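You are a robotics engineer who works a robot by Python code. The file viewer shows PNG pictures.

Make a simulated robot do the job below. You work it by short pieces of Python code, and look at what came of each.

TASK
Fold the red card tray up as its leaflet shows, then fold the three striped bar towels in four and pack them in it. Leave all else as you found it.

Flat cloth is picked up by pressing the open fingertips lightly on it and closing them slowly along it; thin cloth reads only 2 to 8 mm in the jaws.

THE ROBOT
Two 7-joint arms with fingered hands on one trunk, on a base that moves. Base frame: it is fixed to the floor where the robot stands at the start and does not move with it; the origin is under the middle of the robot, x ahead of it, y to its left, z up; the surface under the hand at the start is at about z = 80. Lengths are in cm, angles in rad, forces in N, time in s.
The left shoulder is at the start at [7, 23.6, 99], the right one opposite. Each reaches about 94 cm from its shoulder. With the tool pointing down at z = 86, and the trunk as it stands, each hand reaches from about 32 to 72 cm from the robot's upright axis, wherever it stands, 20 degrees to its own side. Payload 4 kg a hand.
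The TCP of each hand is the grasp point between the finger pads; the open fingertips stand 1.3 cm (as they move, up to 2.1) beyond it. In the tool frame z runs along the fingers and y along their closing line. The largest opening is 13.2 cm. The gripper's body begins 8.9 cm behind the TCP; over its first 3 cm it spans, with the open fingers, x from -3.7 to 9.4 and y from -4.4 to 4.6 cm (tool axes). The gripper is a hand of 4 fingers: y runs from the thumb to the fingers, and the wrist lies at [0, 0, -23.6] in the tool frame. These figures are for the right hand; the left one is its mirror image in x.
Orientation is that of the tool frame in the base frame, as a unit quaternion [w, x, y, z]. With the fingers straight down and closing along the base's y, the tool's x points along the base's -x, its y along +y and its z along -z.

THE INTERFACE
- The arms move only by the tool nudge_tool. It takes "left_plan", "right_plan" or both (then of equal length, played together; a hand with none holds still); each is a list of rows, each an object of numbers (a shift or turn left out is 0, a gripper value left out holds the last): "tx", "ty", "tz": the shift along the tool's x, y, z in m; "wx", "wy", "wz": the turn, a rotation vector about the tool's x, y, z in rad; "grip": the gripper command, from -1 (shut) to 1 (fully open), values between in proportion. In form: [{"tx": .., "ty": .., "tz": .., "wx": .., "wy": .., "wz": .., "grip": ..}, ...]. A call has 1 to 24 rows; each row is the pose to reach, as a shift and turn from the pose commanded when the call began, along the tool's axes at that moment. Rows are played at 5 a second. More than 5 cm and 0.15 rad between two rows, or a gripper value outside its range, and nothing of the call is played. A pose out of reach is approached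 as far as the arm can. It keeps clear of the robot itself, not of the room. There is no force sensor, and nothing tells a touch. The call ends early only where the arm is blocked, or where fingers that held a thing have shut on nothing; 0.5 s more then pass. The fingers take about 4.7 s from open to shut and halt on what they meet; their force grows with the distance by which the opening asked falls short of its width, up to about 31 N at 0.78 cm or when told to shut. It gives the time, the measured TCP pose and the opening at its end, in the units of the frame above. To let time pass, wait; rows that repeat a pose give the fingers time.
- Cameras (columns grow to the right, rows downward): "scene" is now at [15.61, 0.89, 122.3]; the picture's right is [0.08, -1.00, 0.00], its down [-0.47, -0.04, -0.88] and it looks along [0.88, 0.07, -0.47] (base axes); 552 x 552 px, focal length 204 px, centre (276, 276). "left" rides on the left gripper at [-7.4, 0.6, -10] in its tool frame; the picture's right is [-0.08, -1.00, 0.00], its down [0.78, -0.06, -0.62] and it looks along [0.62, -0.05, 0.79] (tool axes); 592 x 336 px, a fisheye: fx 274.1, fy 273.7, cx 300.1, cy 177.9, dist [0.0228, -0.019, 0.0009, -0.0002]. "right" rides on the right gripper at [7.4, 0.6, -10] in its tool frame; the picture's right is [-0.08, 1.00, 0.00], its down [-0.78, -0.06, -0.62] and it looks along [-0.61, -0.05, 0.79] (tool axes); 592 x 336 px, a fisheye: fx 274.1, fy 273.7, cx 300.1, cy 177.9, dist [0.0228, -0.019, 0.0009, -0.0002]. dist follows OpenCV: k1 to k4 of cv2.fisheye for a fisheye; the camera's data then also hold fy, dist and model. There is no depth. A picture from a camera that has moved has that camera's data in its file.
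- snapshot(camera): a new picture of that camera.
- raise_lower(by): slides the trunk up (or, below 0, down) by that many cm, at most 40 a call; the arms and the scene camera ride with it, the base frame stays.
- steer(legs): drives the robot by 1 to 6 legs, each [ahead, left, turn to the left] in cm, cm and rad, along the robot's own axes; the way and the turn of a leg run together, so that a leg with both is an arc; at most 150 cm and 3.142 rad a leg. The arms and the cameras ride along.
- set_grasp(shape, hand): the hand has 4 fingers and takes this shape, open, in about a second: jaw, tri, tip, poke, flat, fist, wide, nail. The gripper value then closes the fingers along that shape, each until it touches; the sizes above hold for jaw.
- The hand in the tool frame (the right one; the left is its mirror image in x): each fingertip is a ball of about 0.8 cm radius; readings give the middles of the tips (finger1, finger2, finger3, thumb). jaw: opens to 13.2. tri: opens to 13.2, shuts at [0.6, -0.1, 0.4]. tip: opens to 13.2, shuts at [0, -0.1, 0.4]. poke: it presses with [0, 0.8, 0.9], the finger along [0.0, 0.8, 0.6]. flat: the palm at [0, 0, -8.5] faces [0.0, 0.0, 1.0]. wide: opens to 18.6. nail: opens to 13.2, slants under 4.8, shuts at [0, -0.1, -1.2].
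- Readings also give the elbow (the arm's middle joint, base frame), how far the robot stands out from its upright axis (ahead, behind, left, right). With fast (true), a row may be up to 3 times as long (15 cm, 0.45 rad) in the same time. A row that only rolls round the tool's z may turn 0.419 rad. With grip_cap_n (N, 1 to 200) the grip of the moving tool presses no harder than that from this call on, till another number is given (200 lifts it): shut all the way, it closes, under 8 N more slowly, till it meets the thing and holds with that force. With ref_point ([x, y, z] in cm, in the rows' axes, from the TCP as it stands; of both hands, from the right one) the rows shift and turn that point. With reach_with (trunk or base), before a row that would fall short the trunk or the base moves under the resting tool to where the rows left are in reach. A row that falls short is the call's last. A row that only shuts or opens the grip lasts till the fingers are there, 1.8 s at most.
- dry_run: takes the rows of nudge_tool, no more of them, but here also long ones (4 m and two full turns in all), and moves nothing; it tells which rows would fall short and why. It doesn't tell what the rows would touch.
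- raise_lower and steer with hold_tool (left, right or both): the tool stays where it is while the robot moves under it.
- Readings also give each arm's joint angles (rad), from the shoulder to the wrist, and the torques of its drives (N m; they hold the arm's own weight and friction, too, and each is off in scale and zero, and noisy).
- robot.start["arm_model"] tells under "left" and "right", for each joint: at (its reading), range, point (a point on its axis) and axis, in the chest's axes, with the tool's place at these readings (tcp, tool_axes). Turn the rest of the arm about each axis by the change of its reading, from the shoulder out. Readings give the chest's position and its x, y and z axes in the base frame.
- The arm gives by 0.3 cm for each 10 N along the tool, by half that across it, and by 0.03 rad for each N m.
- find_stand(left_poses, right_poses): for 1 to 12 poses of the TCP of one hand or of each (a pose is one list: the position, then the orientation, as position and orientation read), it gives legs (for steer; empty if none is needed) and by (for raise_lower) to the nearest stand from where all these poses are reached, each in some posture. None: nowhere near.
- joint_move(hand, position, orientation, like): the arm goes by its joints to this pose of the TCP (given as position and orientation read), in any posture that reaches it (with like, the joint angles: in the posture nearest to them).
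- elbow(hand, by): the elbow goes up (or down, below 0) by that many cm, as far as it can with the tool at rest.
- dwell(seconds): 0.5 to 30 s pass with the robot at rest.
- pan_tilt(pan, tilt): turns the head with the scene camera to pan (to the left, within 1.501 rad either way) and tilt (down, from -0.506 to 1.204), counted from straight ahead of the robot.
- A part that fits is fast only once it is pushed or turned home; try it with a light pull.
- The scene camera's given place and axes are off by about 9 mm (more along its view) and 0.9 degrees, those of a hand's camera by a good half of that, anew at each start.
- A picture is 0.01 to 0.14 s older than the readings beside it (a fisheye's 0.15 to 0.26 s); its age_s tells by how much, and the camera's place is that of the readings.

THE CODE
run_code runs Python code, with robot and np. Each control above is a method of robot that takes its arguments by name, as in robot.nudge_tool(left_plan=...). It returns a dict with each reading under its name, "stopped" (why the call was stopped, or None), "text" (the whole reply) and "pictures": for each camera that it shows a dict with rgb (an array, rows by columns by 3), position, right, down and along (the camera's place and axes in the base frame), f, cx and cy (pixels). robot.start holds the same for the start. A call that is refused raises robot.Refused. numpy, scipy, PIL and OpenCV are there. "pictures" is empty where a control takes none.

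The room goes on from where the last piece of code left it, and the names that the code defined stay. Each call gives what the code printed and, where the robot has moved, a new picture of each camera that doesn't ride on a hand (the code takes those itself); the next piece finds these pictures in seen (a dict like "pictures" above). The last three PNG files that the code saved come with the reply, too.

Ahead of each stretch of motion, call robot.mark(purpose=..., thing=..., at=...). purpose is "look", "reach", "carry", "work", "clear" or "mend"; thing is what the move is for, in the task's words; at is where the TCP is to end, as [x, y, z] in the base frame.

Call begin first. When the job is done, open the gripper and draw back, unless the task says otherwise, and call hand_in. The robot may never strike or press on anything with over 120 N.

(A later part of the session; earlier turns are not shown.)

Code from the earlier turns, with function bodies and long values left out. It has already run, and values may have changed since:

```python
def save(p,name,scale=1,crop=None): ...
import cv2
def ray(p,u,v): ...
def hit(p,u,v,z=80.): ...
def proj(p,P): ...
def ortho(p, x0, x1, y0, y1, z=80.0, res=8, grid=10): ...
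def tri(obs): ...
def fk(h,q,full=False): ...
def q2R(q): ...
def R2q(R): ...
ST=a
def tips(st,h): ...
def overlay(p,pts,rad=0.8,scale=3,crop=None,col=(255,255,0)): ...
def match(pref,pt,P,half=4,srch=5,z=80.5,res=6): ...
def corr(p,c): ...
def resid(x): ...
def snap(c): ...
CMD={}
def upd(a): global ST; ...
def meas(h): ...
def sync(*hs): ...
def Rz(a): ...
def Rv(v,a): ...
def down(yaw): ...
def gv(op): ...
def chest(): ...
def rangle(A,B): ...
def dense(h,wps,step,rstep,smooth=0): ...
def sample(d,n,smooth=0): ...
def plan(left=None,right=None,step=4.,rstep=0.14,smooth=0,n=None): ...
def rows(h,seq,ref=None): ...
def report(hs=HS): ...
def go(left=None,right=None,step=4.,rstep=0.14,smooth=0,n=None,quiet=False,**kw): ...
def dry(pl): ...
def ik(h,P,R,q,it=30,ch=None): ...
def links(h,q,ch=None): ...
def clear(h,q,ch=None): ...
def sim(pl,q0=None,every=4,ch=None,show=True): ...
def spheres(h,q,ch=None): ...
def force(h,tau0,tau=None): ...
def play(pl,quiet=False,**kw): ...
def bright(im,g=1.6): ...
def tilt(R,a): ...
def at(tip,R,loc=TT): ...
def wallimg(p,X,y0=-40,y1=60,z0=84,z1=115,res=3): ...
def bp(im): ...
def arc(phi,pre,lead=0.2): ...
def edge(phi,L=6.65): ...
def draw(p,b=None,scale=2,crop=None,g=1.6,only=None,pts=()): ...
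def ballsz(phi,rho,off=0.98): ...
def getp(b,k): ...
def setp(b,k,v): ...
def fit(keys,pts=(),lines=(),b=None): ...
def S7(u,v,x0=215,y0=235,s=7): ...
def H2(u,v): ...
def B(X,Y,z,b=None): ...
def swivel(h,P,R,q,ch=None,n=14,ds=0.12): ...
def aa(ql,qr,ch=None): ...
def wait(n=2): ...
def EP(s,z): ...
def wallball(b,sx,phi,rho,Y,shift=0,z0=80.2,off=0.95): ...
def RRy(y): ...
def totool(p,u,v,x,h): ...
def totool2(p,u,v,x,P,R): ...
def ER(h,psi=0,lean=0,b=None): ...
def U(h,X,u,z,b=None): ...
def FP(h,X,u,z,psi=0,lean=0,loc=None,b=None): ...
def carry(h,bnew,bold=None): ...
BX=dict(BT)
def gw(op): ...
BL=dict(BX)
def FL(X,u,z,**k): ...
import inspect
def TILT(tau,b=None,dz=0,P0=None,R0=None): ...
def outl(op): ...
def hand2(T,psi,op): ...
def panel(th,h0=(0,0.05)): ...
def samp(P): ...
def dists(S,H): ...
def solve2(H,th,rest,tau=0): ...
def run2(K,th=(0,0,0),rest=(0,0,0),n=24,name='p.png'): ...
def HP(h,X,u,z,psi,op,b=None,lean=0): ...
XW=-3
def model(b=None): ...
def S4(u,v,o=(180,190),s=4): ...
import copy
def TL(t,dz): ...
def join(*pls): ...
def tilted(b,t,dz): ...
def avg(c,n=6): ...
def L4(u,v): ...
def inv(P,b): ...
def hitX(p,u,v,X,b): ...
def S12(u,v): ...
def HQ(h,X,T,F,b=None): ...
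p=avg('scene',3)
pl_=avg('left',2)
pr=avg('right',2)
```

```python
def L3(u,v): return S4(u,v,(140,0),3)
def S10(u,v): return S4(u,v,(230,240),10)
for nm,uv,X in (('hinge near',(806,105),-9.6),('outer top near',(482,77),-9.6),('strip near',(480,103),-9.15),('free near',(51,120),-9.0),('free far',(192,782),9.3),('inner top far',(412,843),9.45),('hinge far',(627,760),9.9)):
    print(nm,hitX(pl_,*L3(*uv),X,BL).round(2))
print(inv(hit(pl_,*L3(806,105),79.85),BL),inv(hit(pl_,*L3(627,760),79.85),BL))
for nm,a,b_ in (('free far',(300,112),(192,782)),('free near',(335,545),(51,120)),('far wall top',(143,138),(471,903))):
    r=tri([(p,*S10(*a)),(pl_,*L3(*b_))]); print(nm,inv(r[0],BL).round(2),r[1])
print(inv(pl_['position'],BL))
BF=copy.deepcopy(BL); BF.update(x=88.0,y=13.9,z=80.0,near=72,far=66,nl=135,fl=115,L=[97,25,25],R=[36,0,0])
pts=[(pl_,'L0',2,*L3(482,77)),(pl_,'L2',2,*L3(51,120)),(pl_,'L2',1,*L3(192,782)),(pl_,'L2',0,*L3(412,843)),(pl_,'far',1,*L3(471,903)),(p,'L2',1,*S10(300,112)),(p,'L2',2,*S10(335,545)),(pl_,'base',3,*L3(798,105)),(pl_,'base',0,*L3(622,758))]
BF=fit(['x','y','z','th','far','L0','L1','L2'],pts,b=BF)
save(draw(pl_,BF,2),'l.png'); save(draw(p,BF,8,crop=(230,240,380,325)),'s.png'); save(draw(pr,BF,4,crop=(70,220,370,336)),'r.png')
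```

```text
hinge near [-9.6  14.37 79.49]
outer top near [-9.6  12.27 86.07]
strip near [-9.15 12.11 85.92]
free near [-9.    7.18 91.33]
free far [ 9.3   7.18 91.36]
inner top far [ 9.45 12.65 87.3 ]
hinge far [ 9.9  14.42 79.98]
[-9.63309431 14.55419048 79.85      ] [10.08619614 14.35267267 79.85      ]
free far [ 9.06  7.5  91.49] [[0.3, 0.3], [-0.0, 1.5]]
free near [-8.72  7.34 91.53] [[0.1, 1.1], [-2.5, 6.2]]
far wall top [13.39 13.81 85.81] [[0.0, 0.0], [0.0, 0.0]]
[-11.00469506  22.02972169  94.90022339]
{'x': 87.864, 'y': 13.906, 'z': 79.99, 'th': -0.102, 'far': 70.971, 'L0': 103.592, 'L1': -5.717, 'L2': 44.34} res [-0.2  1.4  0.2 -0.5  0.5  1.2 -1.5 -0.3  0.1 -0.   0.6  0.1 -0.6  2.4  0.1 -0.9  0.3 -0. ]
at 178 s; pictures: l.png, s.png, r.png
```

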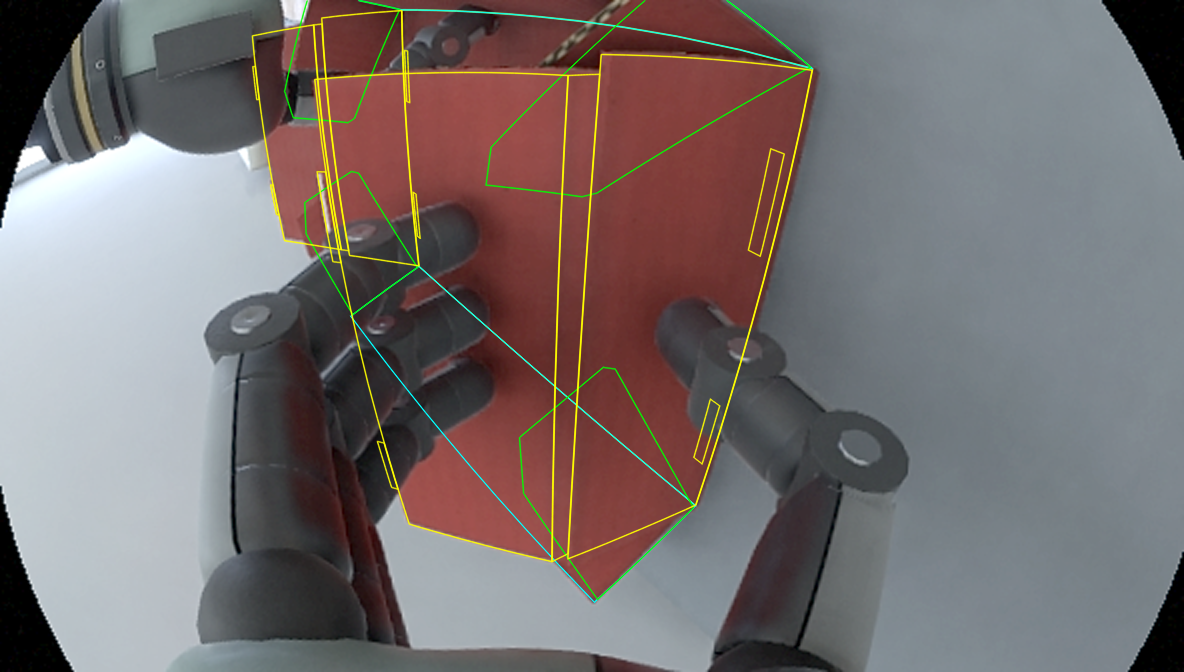

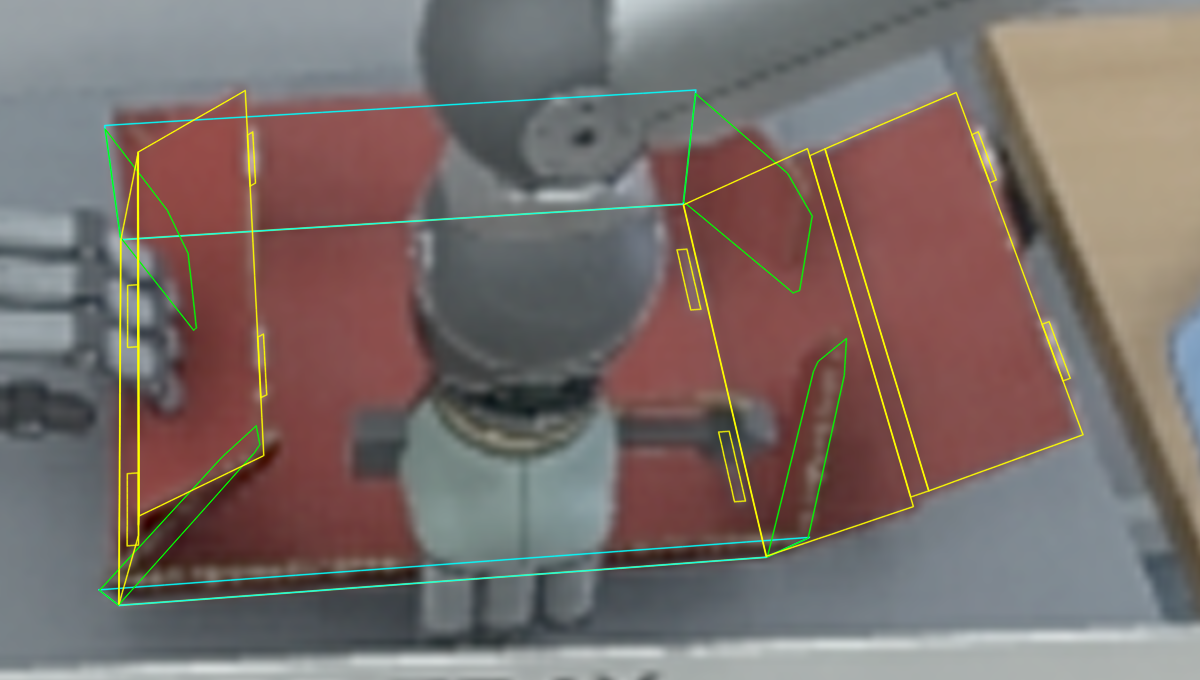

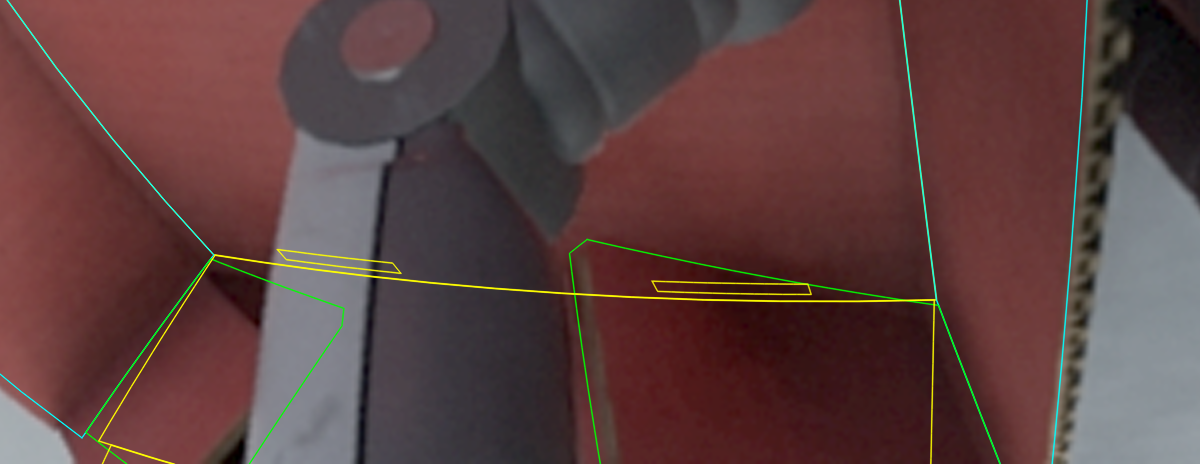

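```python
def ballF(phi,r,alpha=88.5,u0=.05):
    a=np.radians(alpha); f=np.radians(phi); P2=np.array([u0,.0])+6.85*np.array([np.cos(a),np.sin(a)])+.8*np.array([np.cos((a+f)/2),np.sin((a+f)/2)])
    return P2+r*np.array([np.cos(f),np.sin(f)])+.95*np.array([np.sin(f),-np.cos(f)])
BL.update(y=13.9)
print(ballF(123,5.3))
go(left=[HQ('left',XW,(1.1,5.0),(-2.0,10.6),BL),HQ('left',XW,(1.05,5.4),ballF(123,5.3),BL)],step=1.,rstep=0.07)
p=avg('scene',3); pl_=avg('left',2); pr=avg('right',2)
print([inv(t,BL).round(2) for t in tips(ST,'left')])
BF.update(L=[88.5,17,17],nl=90,fl=90)
save(bright(p,2.0),'s.png',10,crop=(230,240,290,325)); save(draw(pl_,BF,2,only=['L']),'l.png'); save(bright(pr,2.0),'r.png',4,crop=(70,240,370,336))
```

```text
[-2.07769011 12.57997796]
left t 180.7 P [86.06 28.32 89.33] err [-0.1   0.05  0.02] [-0.003 -0.003  0.   ] open 6.12 
   q [1.216, 0.988, -1.808, 1.765, -0.253, 0.593, 0.857] tau [14.16, 1.72, 9.53, 1.06, 1.39, 0.63, -0.02] 
   elbow [68.38, 73.5, 117.3] tips [[-2.29, 4.25, 0.47], [-0.02, 3.83, 0.49], [2.33, 3.76, 0.49], [0.01, -3.91, 0.36]]
[array([-5.41, 12.14, 93.07]), array([-3.14, 12.28, 92.69]), array([-0.79, 12.31, 92.63]), array([-3.08, 15.35, 85.58])]
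at 181 s; pictures: scene, s.png, l.png, r.png
```

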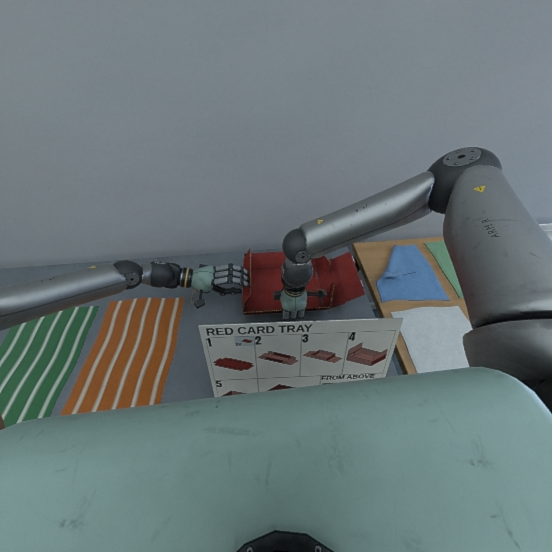

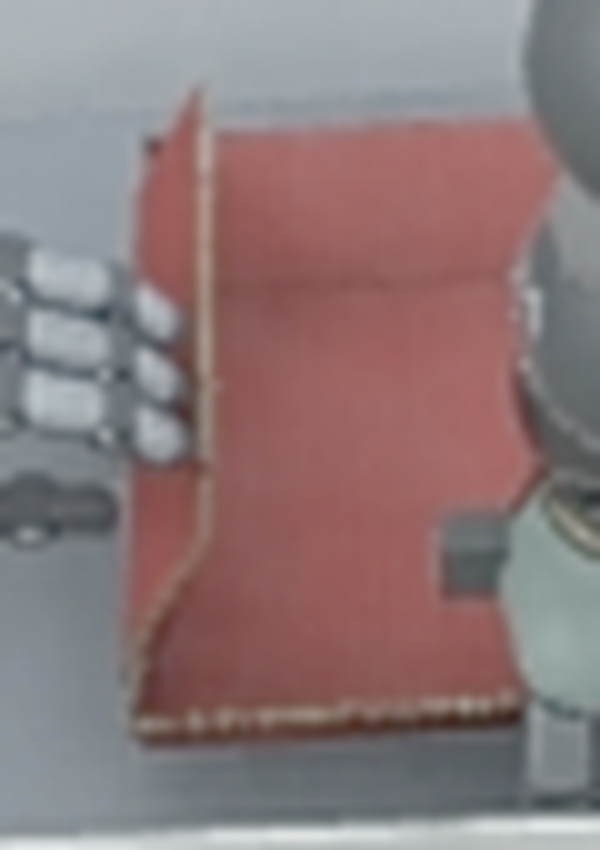

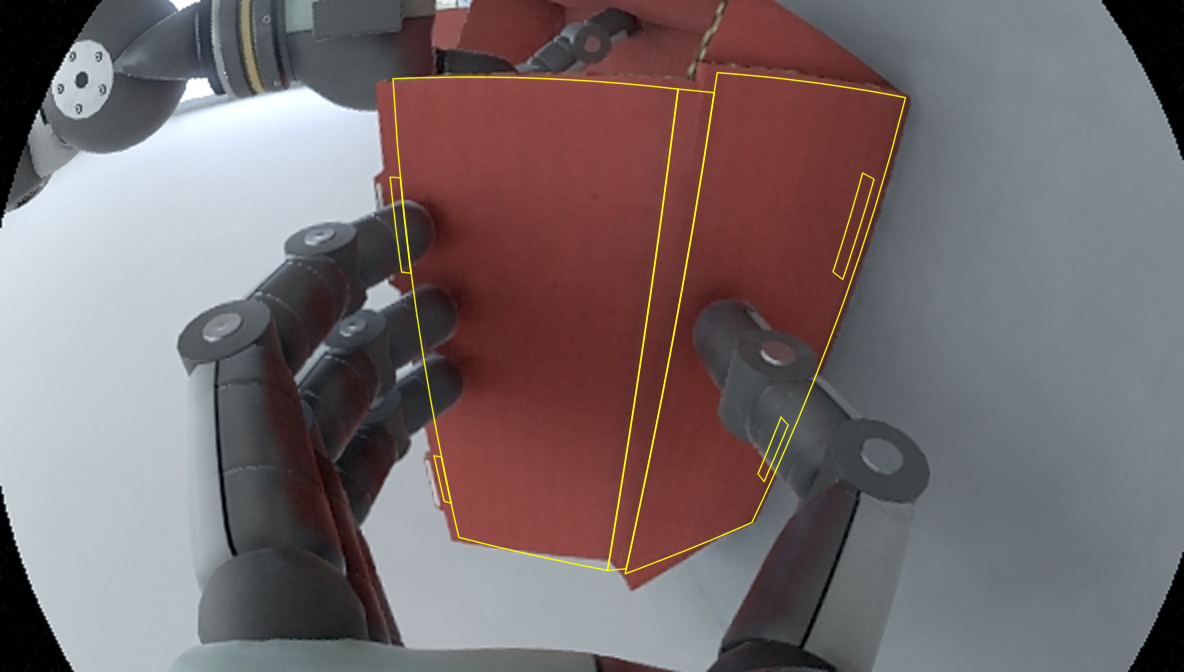

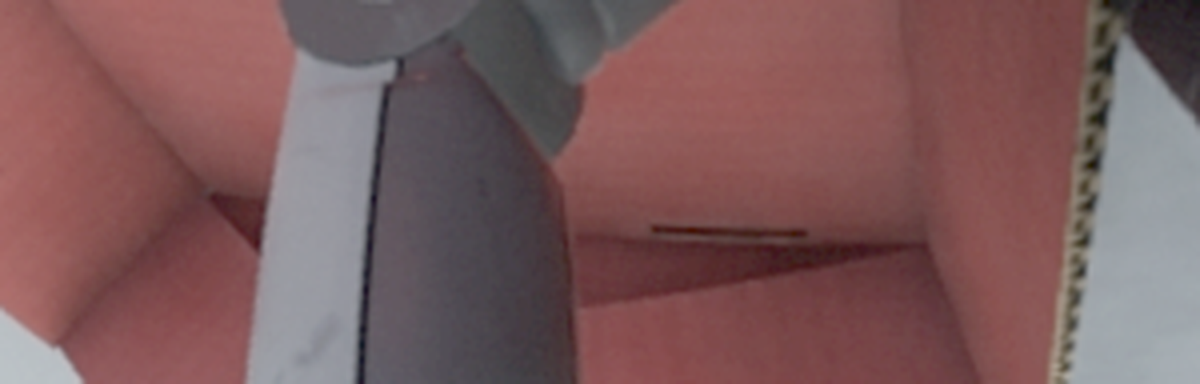

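```python
W=[HQ('left',XW,(1.1,zt),ballF(ph,r,87),BL) for ph,r,zt in ((135,5.25,5.3),(150,5.15,5.2),(165,5.1,5.0),(180,5.0,4.8))]
tau0=np.array(ST['left_joint torques'])
go(left=W,step=1.,rstep=0.07)
p=avg('scene',3); pl_=avg('left',2); pr=avg('right',2)
print([inv(t,BL).round(2) for t in tips(ST,'left')],ballF(180,5,87)+[14.25,80.1])
BF.update(L=[88.5,46,46])
save(bright(p,2.0),'s.png',7,crop=(230,240,380,325)); save(draw(pl_,BF,2,only=['L']),'l.png'); save(bright(pr,2.0),'r.png',4,crop=(70,240,370,336))
```

```text
left t 183.2 P [85.93 26.7  87.56] err [-0.08  0.14  0.46] [-0.018  0.001  0.001] open 5.38 
   q [1.534, 0.752, -1.881, 1.906, -0.763, 0.108, 1.117] tau [13.48, -0.47, 6.98, -0.84, 0.39, -0.62, -0.01] 
   elbow [75.2, 67.2, 123.52] tips [[-2.31, 3.57, 0.49], [0.0, 3.49, 0.52], [2.3, 3.68, 0.59], [-0.01, -3.59, 0.54]]
[array([-5.4 ,  9.28, 89.02]), array([-3.09,  9.33, 88.96]), array([-0.79,  9.13, 89.  ]), array([-3.1 , 15.34, 85.21])] [ 9.10781764 88.47091181]
at 183 s; pictures: scene, s.png, l.png, r.png
```

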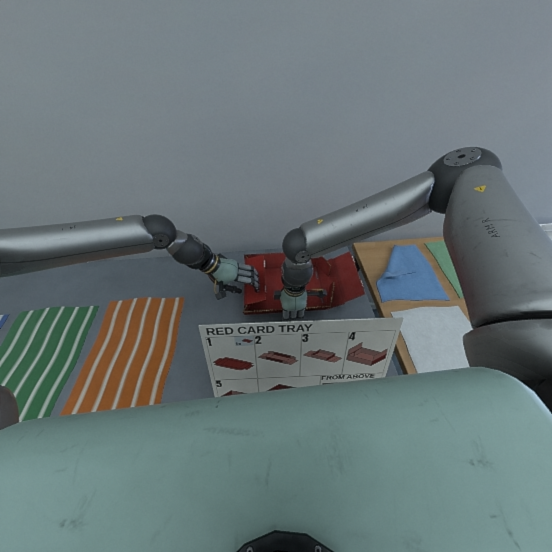

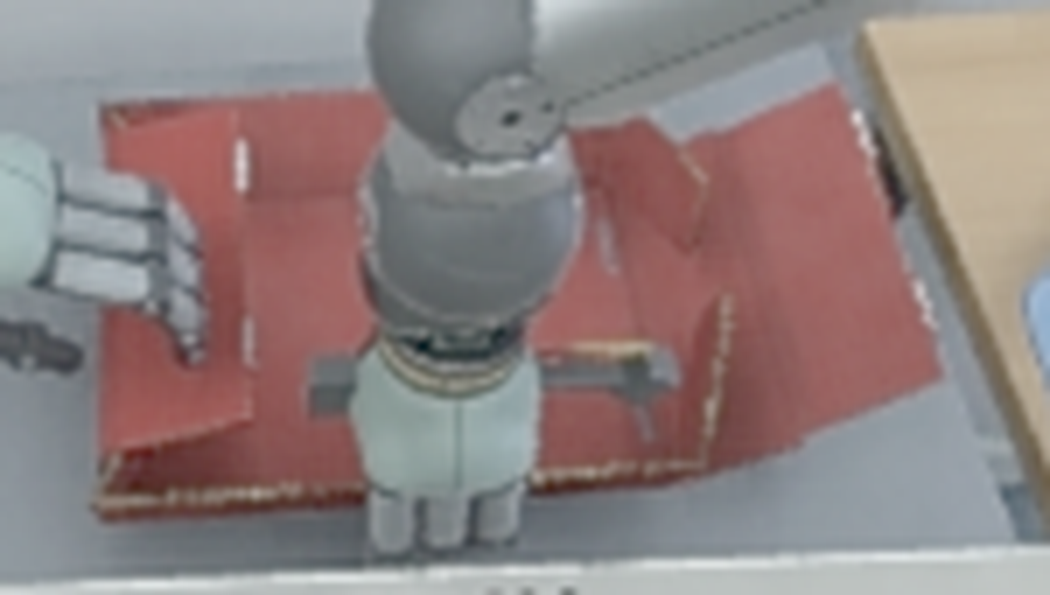

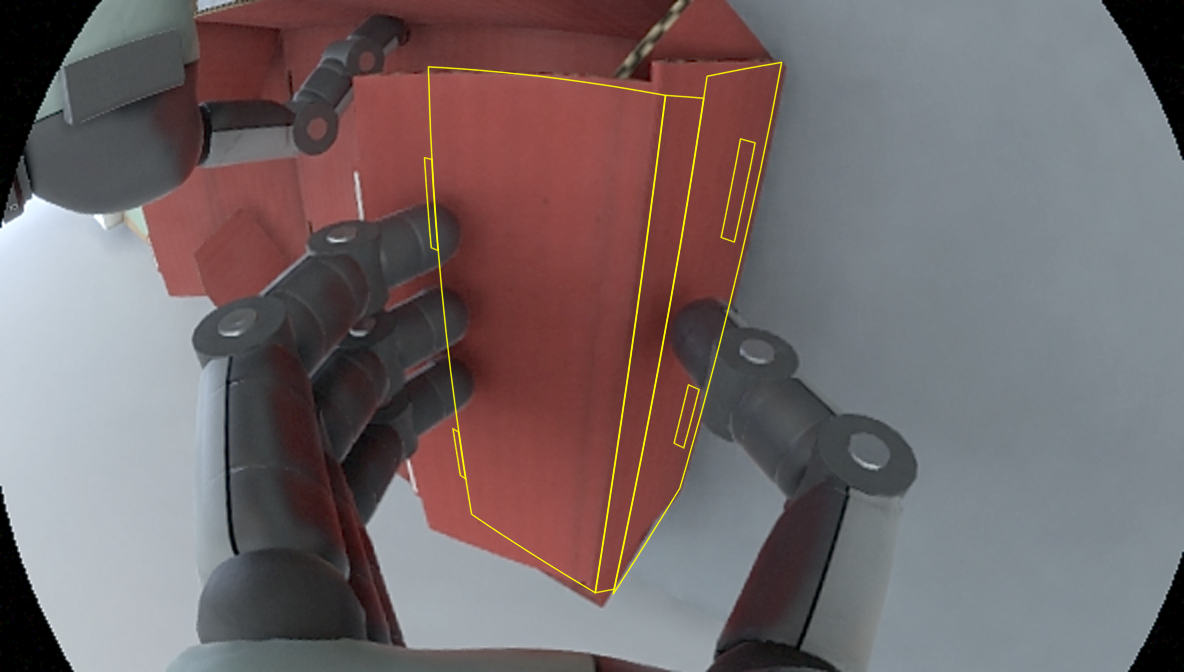

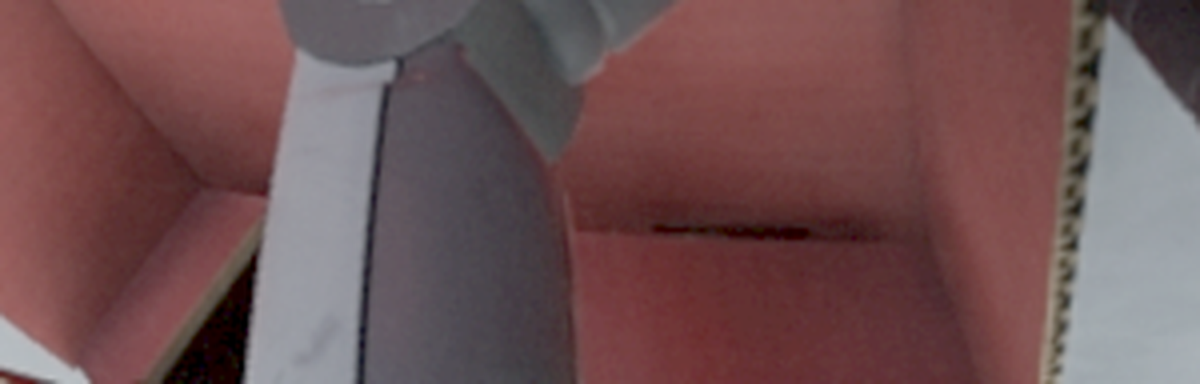

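```python
P0,R0=CMD['right']; UXb=Rz(BX['th'])@[1,0,0]; UYb=Rz(BX['th'])@[0,1,0]
Pc=P0+R0@[0,-.15,.4]
def NW(rot,dx,dz):
    R=Rv(UYb,np.radians(rot))@R0; return Pc+dx*UXb+[0,0,dz]-R@[0,-.15,.4],R,-1
pl=plan(right=[NW(15,.8,.05)],rstep=.06); q=sim(pl,show=False)
robot.mark(purpose='work',thing='near long wall of the red card tray',at=pl['right'][-1][0].tolist())
play(pl); report(['left'])
p=avg('scene',3); pl_=avg('left',2); pr=avg('right',2)
save(bright(p,2.0),'s.png',7,crop=(230,240,380,325)); save(draw(pl_,BF,2,only=['L']),'l.png'); save(bright(pr,2.0),'r.png',2)
```

```text
rows 5 min leaflet/wall/table {'right': [10.4, 20.4, 9.1]} arm-arm 11.3 ikerr 0.000
right t 184.7 P [78.34 13.3  82.35] err [-0.14 -0.01  0.07] [-0.    -0.006 -0.002] open 0.0 
   q [1.651, 0.323, -2.091, 1.761, -1.108, 0.237, -0.154] tau [18.73, 0.7, 9.5, 0.04, 0.55, -0.3, -0.01] 
   elbow [75.57, -10.22, 126.71] tips [[2.29, 0.69, 0.45], [0.01, 0.72, 0.63], [-2.32, 0.79, 0.47], [-0.01, -0.8, 0.16]]
left t 184.7 P [86.03 26.54 87.29] err [ 0.02 -0.02  0.19] [-0.008 -0.001  0.005] open 5.39 
   q [1.531, 0.742, -1.881, 1.902, -0.766, 0.098, 1.122] tau [15.89, 0.03, 8.42, 0.41, 0.5, 0.3, -0.06] 
   elbow [75.41, 66.9, 123.49] tips [[-2.25, 3.46, 0.56], [0.0, 3.49, 0.52], [2.24, 3.46, 0.57], [0.0, -3.72, 0.44]]
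at 185 s; pictures: scene, s.png, l.png, r.png
```

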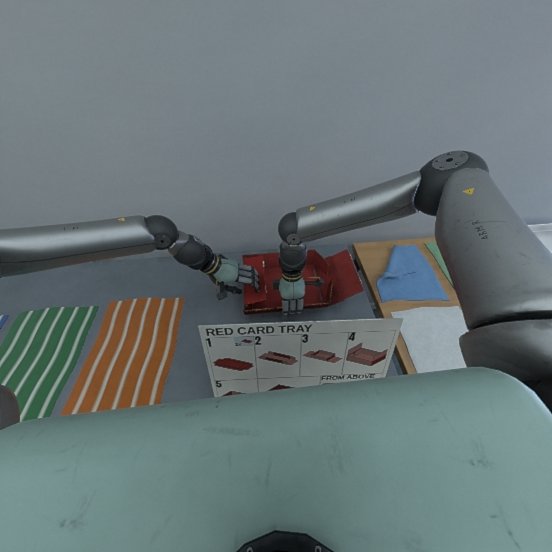

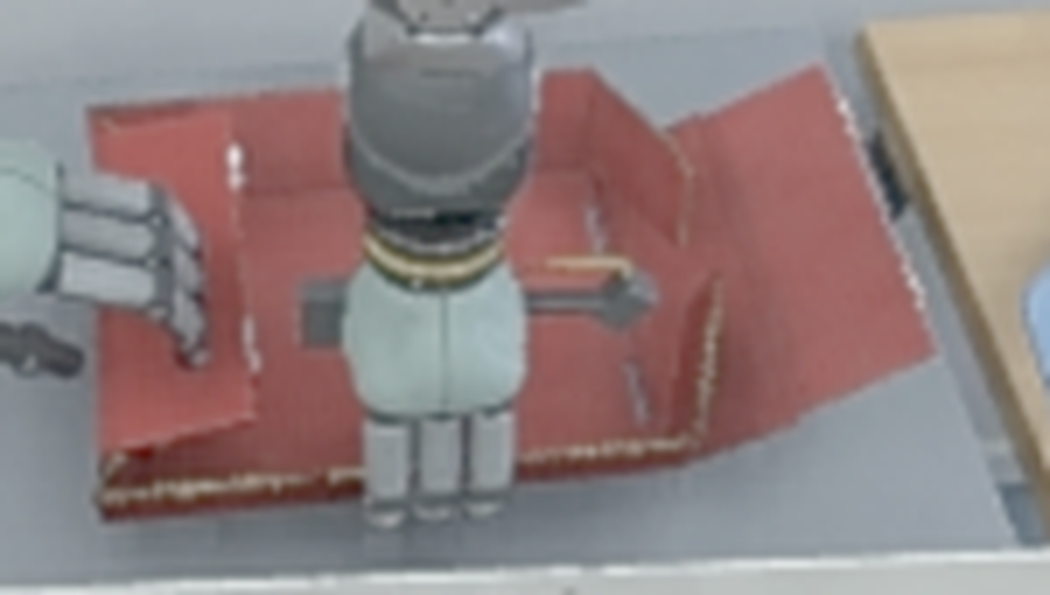

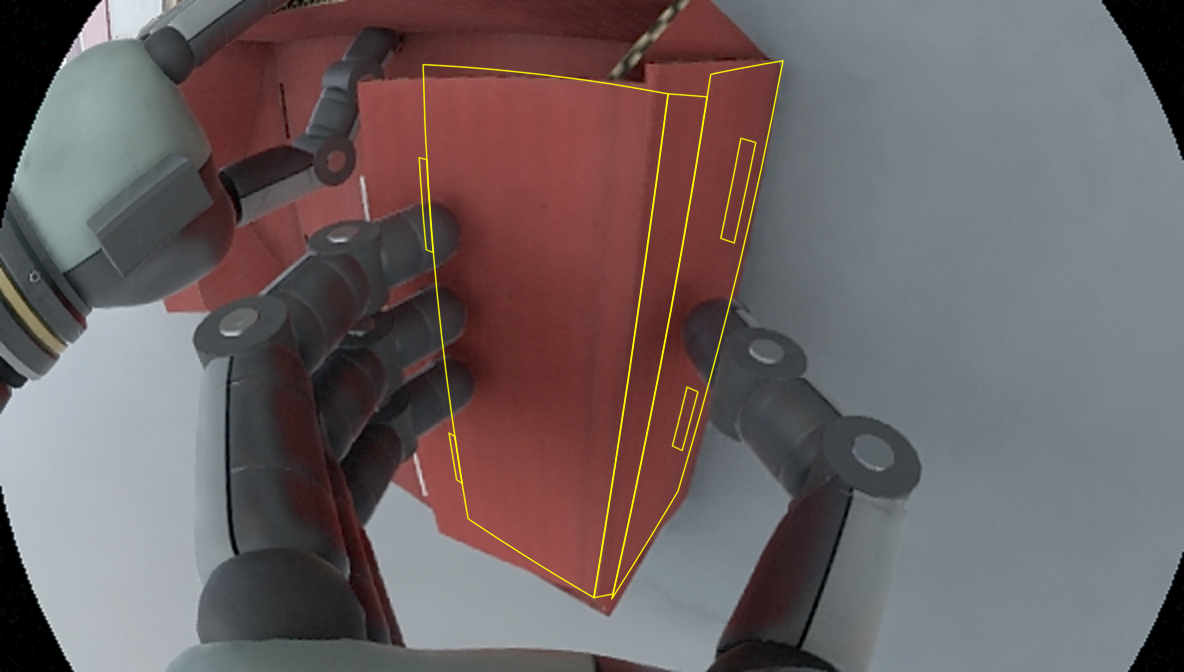

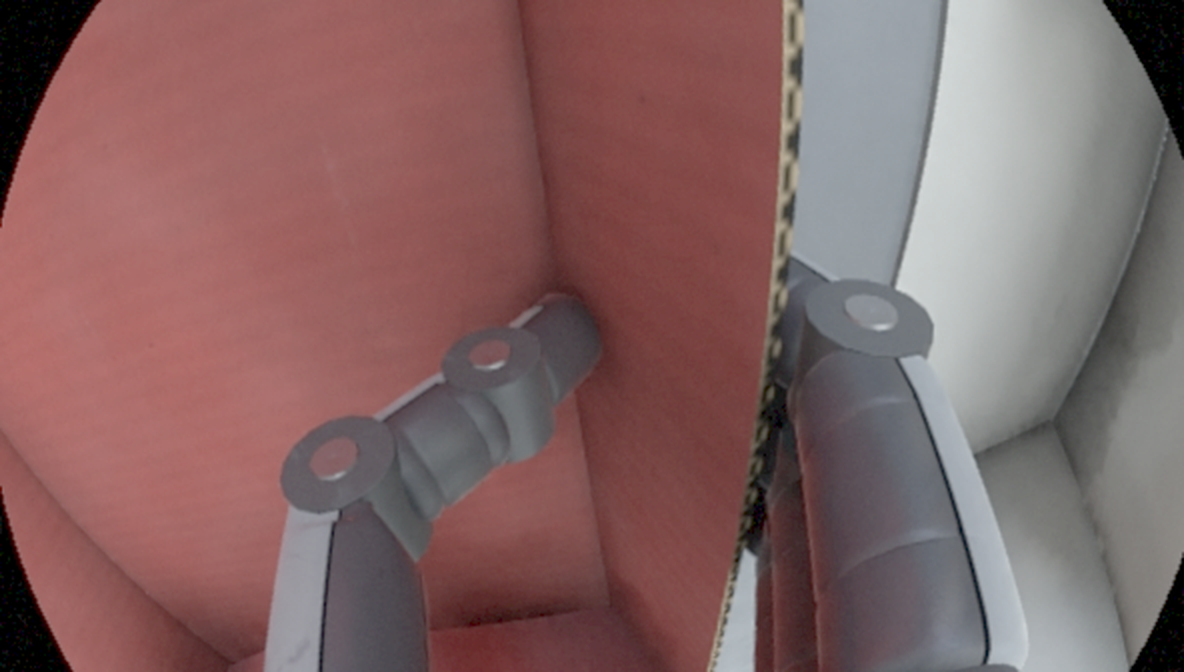

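```python
def S7b(u,v): return S4(u,v,(230,240),7)
BF.update(L=[99,35,35],nl=112,fl=120,th=-0.06,near=73,far=72)
pts=[(p,'far',1,*S7b(88,107)),(p,'far',2,*S7b(590,68)),(p,'base',1,*S7b(583,172)),(p,'base',3,*S7b(101,519)),(p,'base',2,*S7b(688,462)),(p,'near',1,*S7b(98,497)),(p,'near',2,*S7b(695,437)),
 (p,'R2',1,*S7b(822,63)),(p,'R2',2,*S7b(936,352)),(p,'L2',1,*S7b(230,108)),(p,'L2',2,*S7b(253,418)),
 (pl_,'L2',2,*H2(358,82)),(pl_,'L2',1,*H2(440,532)),(pl_,'L0',2,*H2(647,64)),(pl_,'base',3,*H2(778,60)),(pl_,'base',0,*H2(682,500)),(pl_,'far',1,*H2(608,614))]
lines=[(pl_,'nl',4,5,*H2(615,76)),(pl_,'nl',4,5,*H2(680,3)),(pl_,'near',0,1,*H2(712,0)),(p,'fl',4,5,*S7b(112,125))]
BF=fit(['x','y','z','th','near','far','L0','L1','L2','R0','nl','fl'],pts,lines,b=BF)
save(draw(p,BF,7,crop=(230,240,380,325)),'s.png'); save(draw(pl_,BF,2),'l.png'); save(draw(pr,BF,2),'r.png')
m=model(BF)
for k in ('nl','fl','L0','L2'): print(k,np.array([inv(v,BF)-[0,14.25,BF['z']] for v in m[k]]).round(1).tolist())
print([(inv(t,BF)-[0,14.25,BF['z']]).round(2) for t in tips(ST,'left')])
```

```text
{'x': 88.342, 'y': 13.899, 'z': 80.34, 'th': -0.071, 'near': 75.607, 'far': 78.062, 'L0': 96.113, 'L1': 46.144, 'L2': 29.859, 'R0': 36.826, 'nl': 127.413, 'fl': 155.863} res [-0.9  1.1  1.7  0.4  0.8 -1.3  0.9  1.  -2.3  0.9 -1.   0.8  2.   0.4  0.2 -0.8  1.1 -0.1 -0.2  0.5  0.8  0.7 -0.3 -0.7  0.5  0.3 -0.1  1.5 -3.4 -0.9 -0.8
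 -0.5  1.7  1.   0.2 -1.9 -0.3  0. ]
nl [[-9.8, -0.0, 0.1], [-3.1, -5.3, 1.9], [-2.9, -5.6, 2.4], [-3.9, -5.6, 6.5], [-5.7, -4.4, 7.2], [-11.4, 0.0, 6.2]]
fl [[9.8, -0.0, 0.1], [6.3, -8.0, 0.9], [6.2, -8.4, 1.4], [7.1, -8.4, 5.5], [8.2, -6.6, 6.4], [11.1, 0.0, 6.3]]
L0 [[9.7, -0.0, -0.0], [9.7, -0.7, 6.8], [-9.8, -0.7, 6.8], [-9.8, 0.0, -0.0]]
L2 [[9.3, -1.4, 7.3], [9.2, -7.8, 8.1], [-9.2, -7.8, 8.1], [-9.3, -1.4, 7.3]]
[array([-5.51, -5.02,  8.26]), array([-3.26, -5.06,  8.32]), array([-1.02, -5.09,  8.26]), array([-3.15,  1.15,  4.64])]
at 185 s; pictures: s.png, l.png, r.png
```

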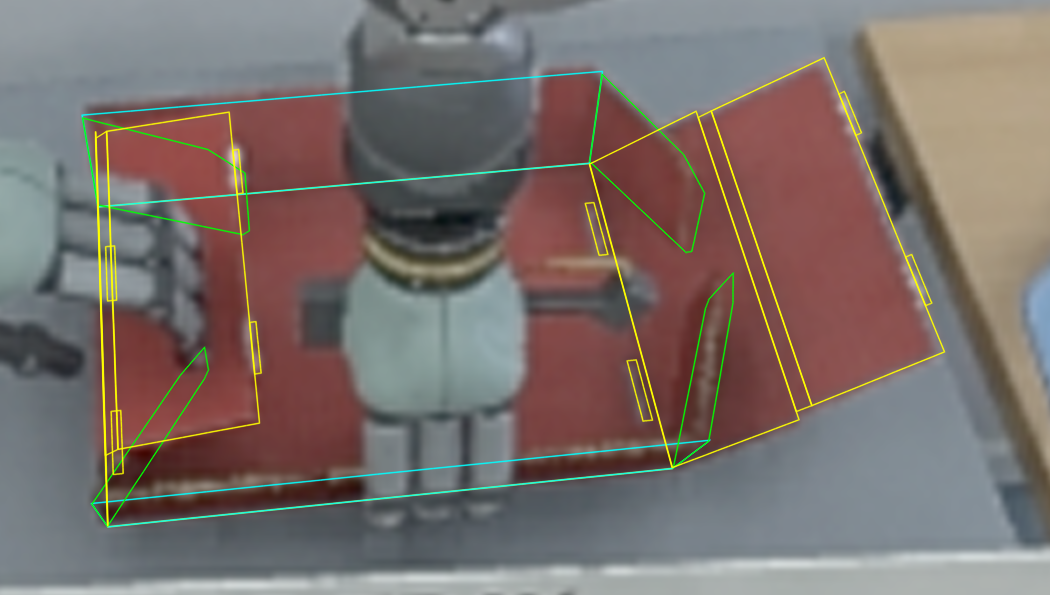

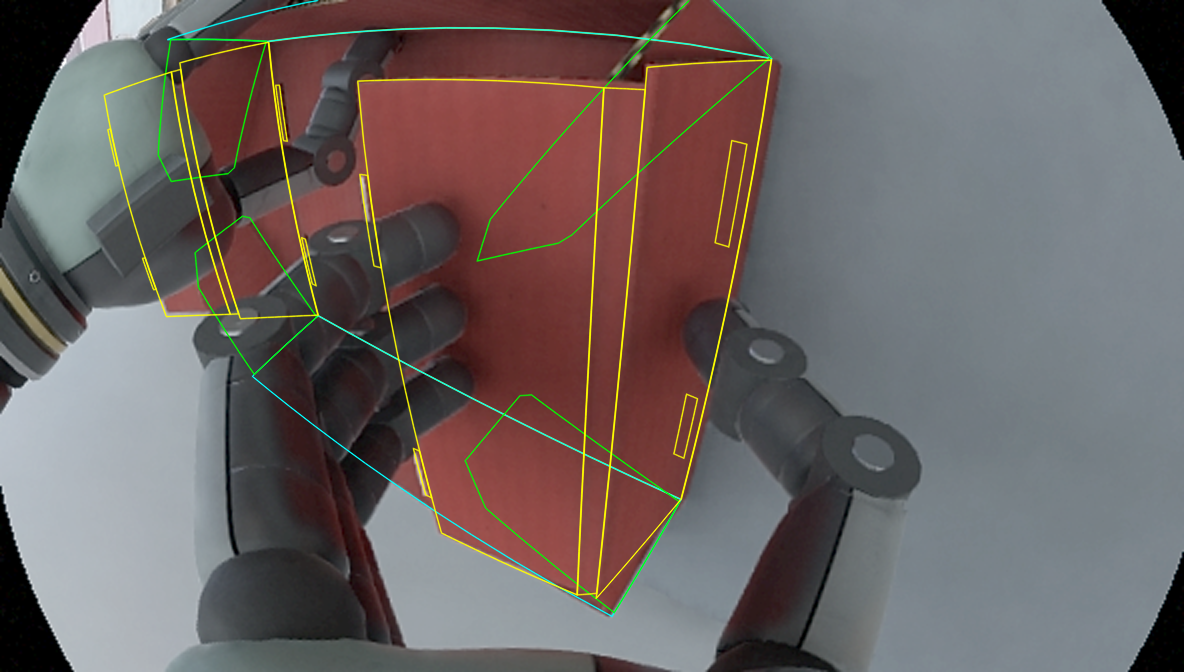

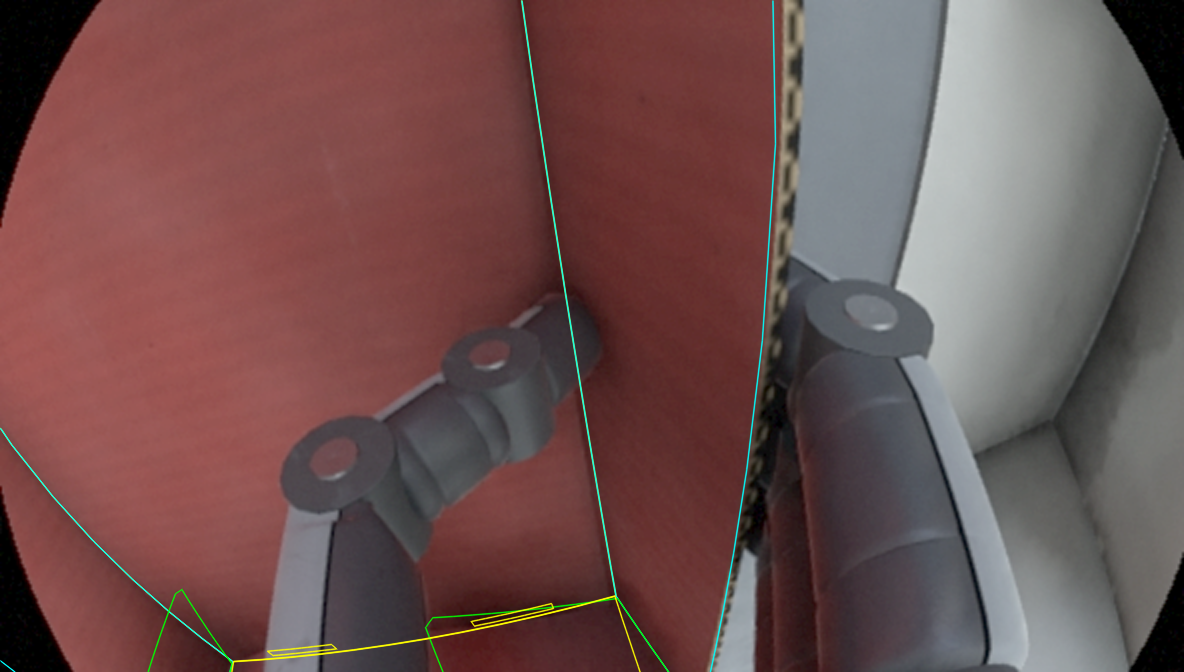

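```python
BL.update(x=88.25,y=13.92,th=-0.072); XW=-3.2
print([(inv(t,BL)-[0,14.25,80.1]).round(2) for t in tips(ST,'left')])
pl=plan(left=[HQ('left',XW,(1.2,4.8),(-4.0,8.35),BL)],right=[NW(33,1.0,.1)],rstep=.06); q=sim(pl,show=False)
robot.mark(purpose='work',thing='left end wall of the red card tray',at=pl['left'][-1][0].tolist())
play(pl)
p=avg('scene',3); pl_=avg('left',2); pr=avg('right',2)
print([(inv(t,BL)-[0,14.25,80.1]).round(2) for t in tips(ST,'left')])
BF.update(L=[89,46,36],nl=95,fl=110,near=88)
save(bright(p,2.0),'s.png',7,crop=(230,240,380,325)); save(draw(pl_,BF,2,only=['L','nl']),'l.png'); save(bright(pr,2.0),'r.png',2)
```

```text
[array([-5.42, -5.04,  8.5 ]), array([-3.17, -5.08,  8.56]), array([-0.93, -5.11,  8.5 ]), array([-3.07,  1.13,  4.88])]
rows 6 min leaflet/wall/table {'left': [10.0, 20.3, 12.1], 'right': [11.9, 13.8, 7.6]} arm-arm 11.1 ikerr 0.000
left t 186.4 P [86.   27.19 87.16] err [ 0.   -0.01  0.09] [-0.006 -0.001  0.003] open 4.54 
   q [1.491, 0.808, -1.873, 1.911, -0.696, 0.122, 1.077] tau [15.75, 0.53, 8.71, 0.22, 0.37, 0.21, -0.06] 
   elbow [74.0, 68.81, 122.5] tips [[-2.31, 3.28, 0.45], [-0.07, 3.19, 0.42], [2.31, 3.22, 0.54], [0.0, -3.14, 0.4]]
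right t 186.4 P [78.87 13.3  82.34] err [0.06 0.02 0.02] [-0.002 -0.011 -0.001] open 0.07 
   q [1.597, 0.18, -2.155, 1.384, -1.22, 0.653, -0.417] tau [20.02, 0.17, 8.1, 0.4, -0.55, 0.7, 0.04] 
   elbow [76.81, -5.49, 124.7] tips [[2.29, 0.69, 0.45], [0.01, 0.72, 0.63], [-2.32, 0.79, 0.47], [-0.01, -0.8, 0.16]]
[array([-5.5 , -4.11,  8.6 ]), array([-3.26, -4.01,  8.58]), array([-0.88, -4.1 ,  8.5 ]), array([-3.2 ,  1.14,  4.9 ])]
at 186 s; pictures: scene, s.png, l.png, r.png
```

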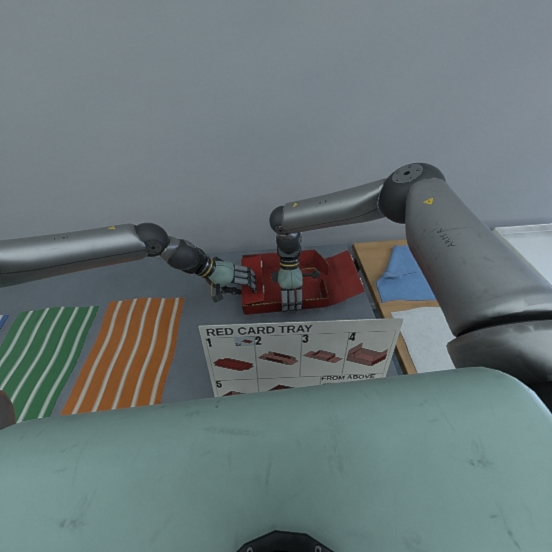

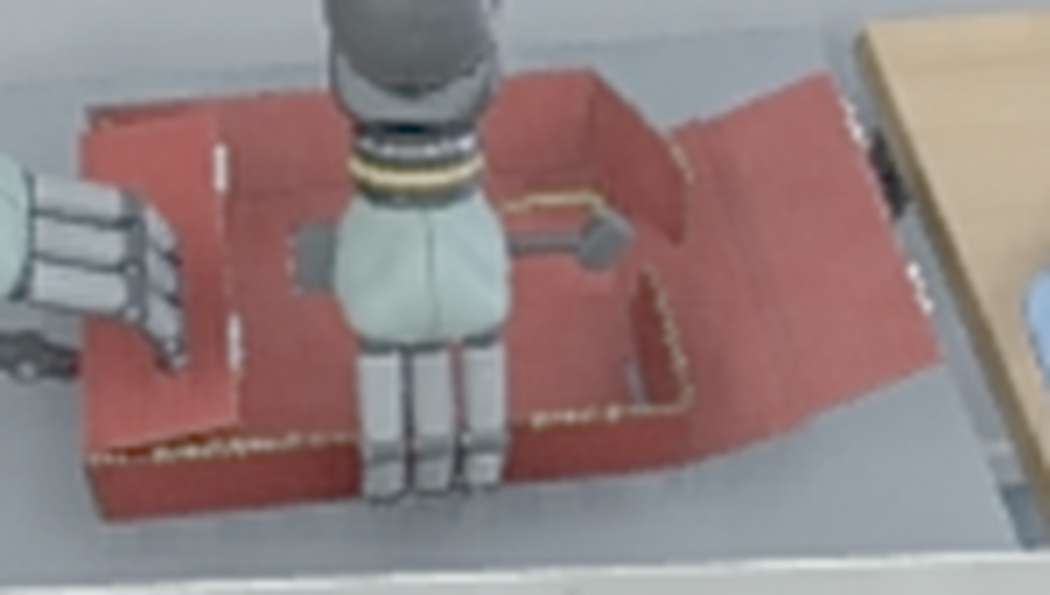

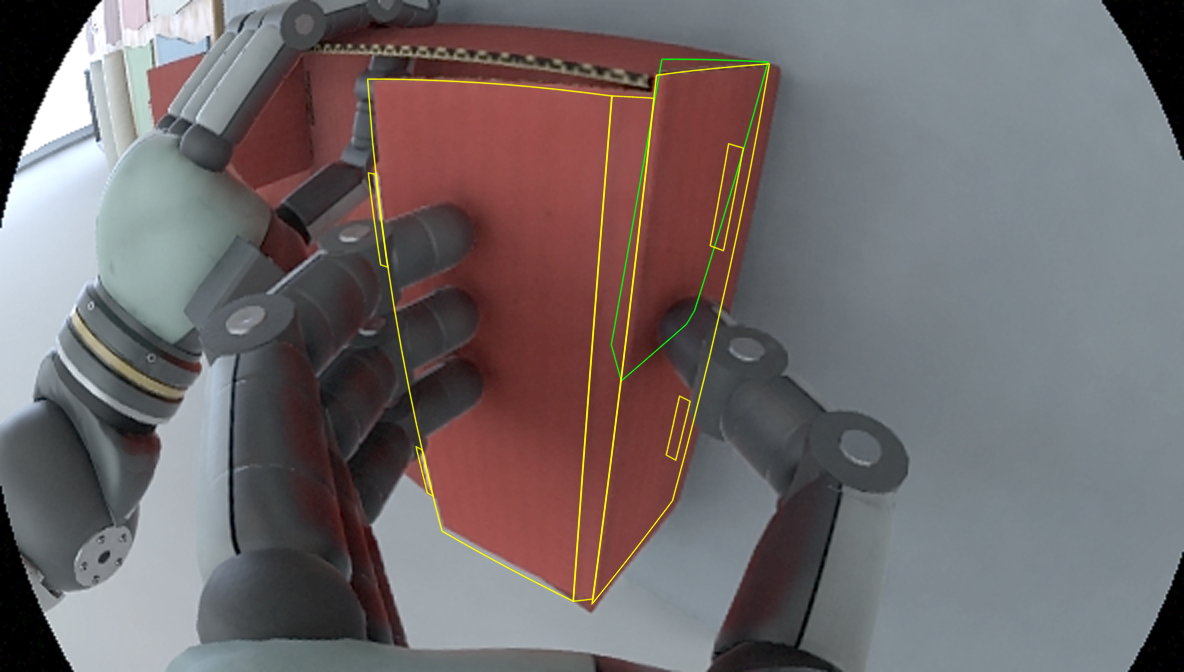

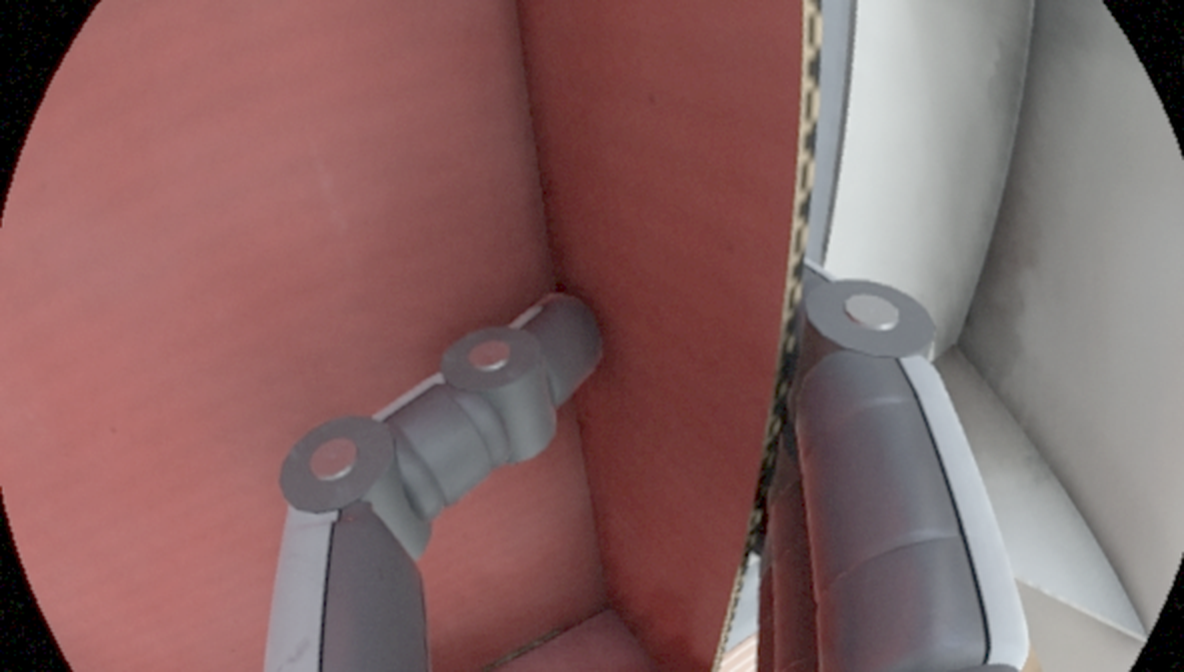

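```python
p=avg('scene',10)
ims=[]
for fl_ in (None,100,125):
    if fl_: BF.update(fl=fl_,far=74); im=draw(p,BF,16,crop=(236,246,272,282),g=2.2,only=['fl'])
    else: im=cv2.resize(bright(p,2.2)[246:282,236:272],None,fx=16,fy=16,interpolation=cv2.INTER_CUBIC)
    ims.append(im)
save(np.hstack(ims),'s.png')
save(bright(pl_,1.6),'l.png',6,crop=(190,220,370,320)); print(p['position'])
```

```text
[ 49.84918943  23.75085738 146.39612538]
at 186 s; pictures: s.png, l.png
```

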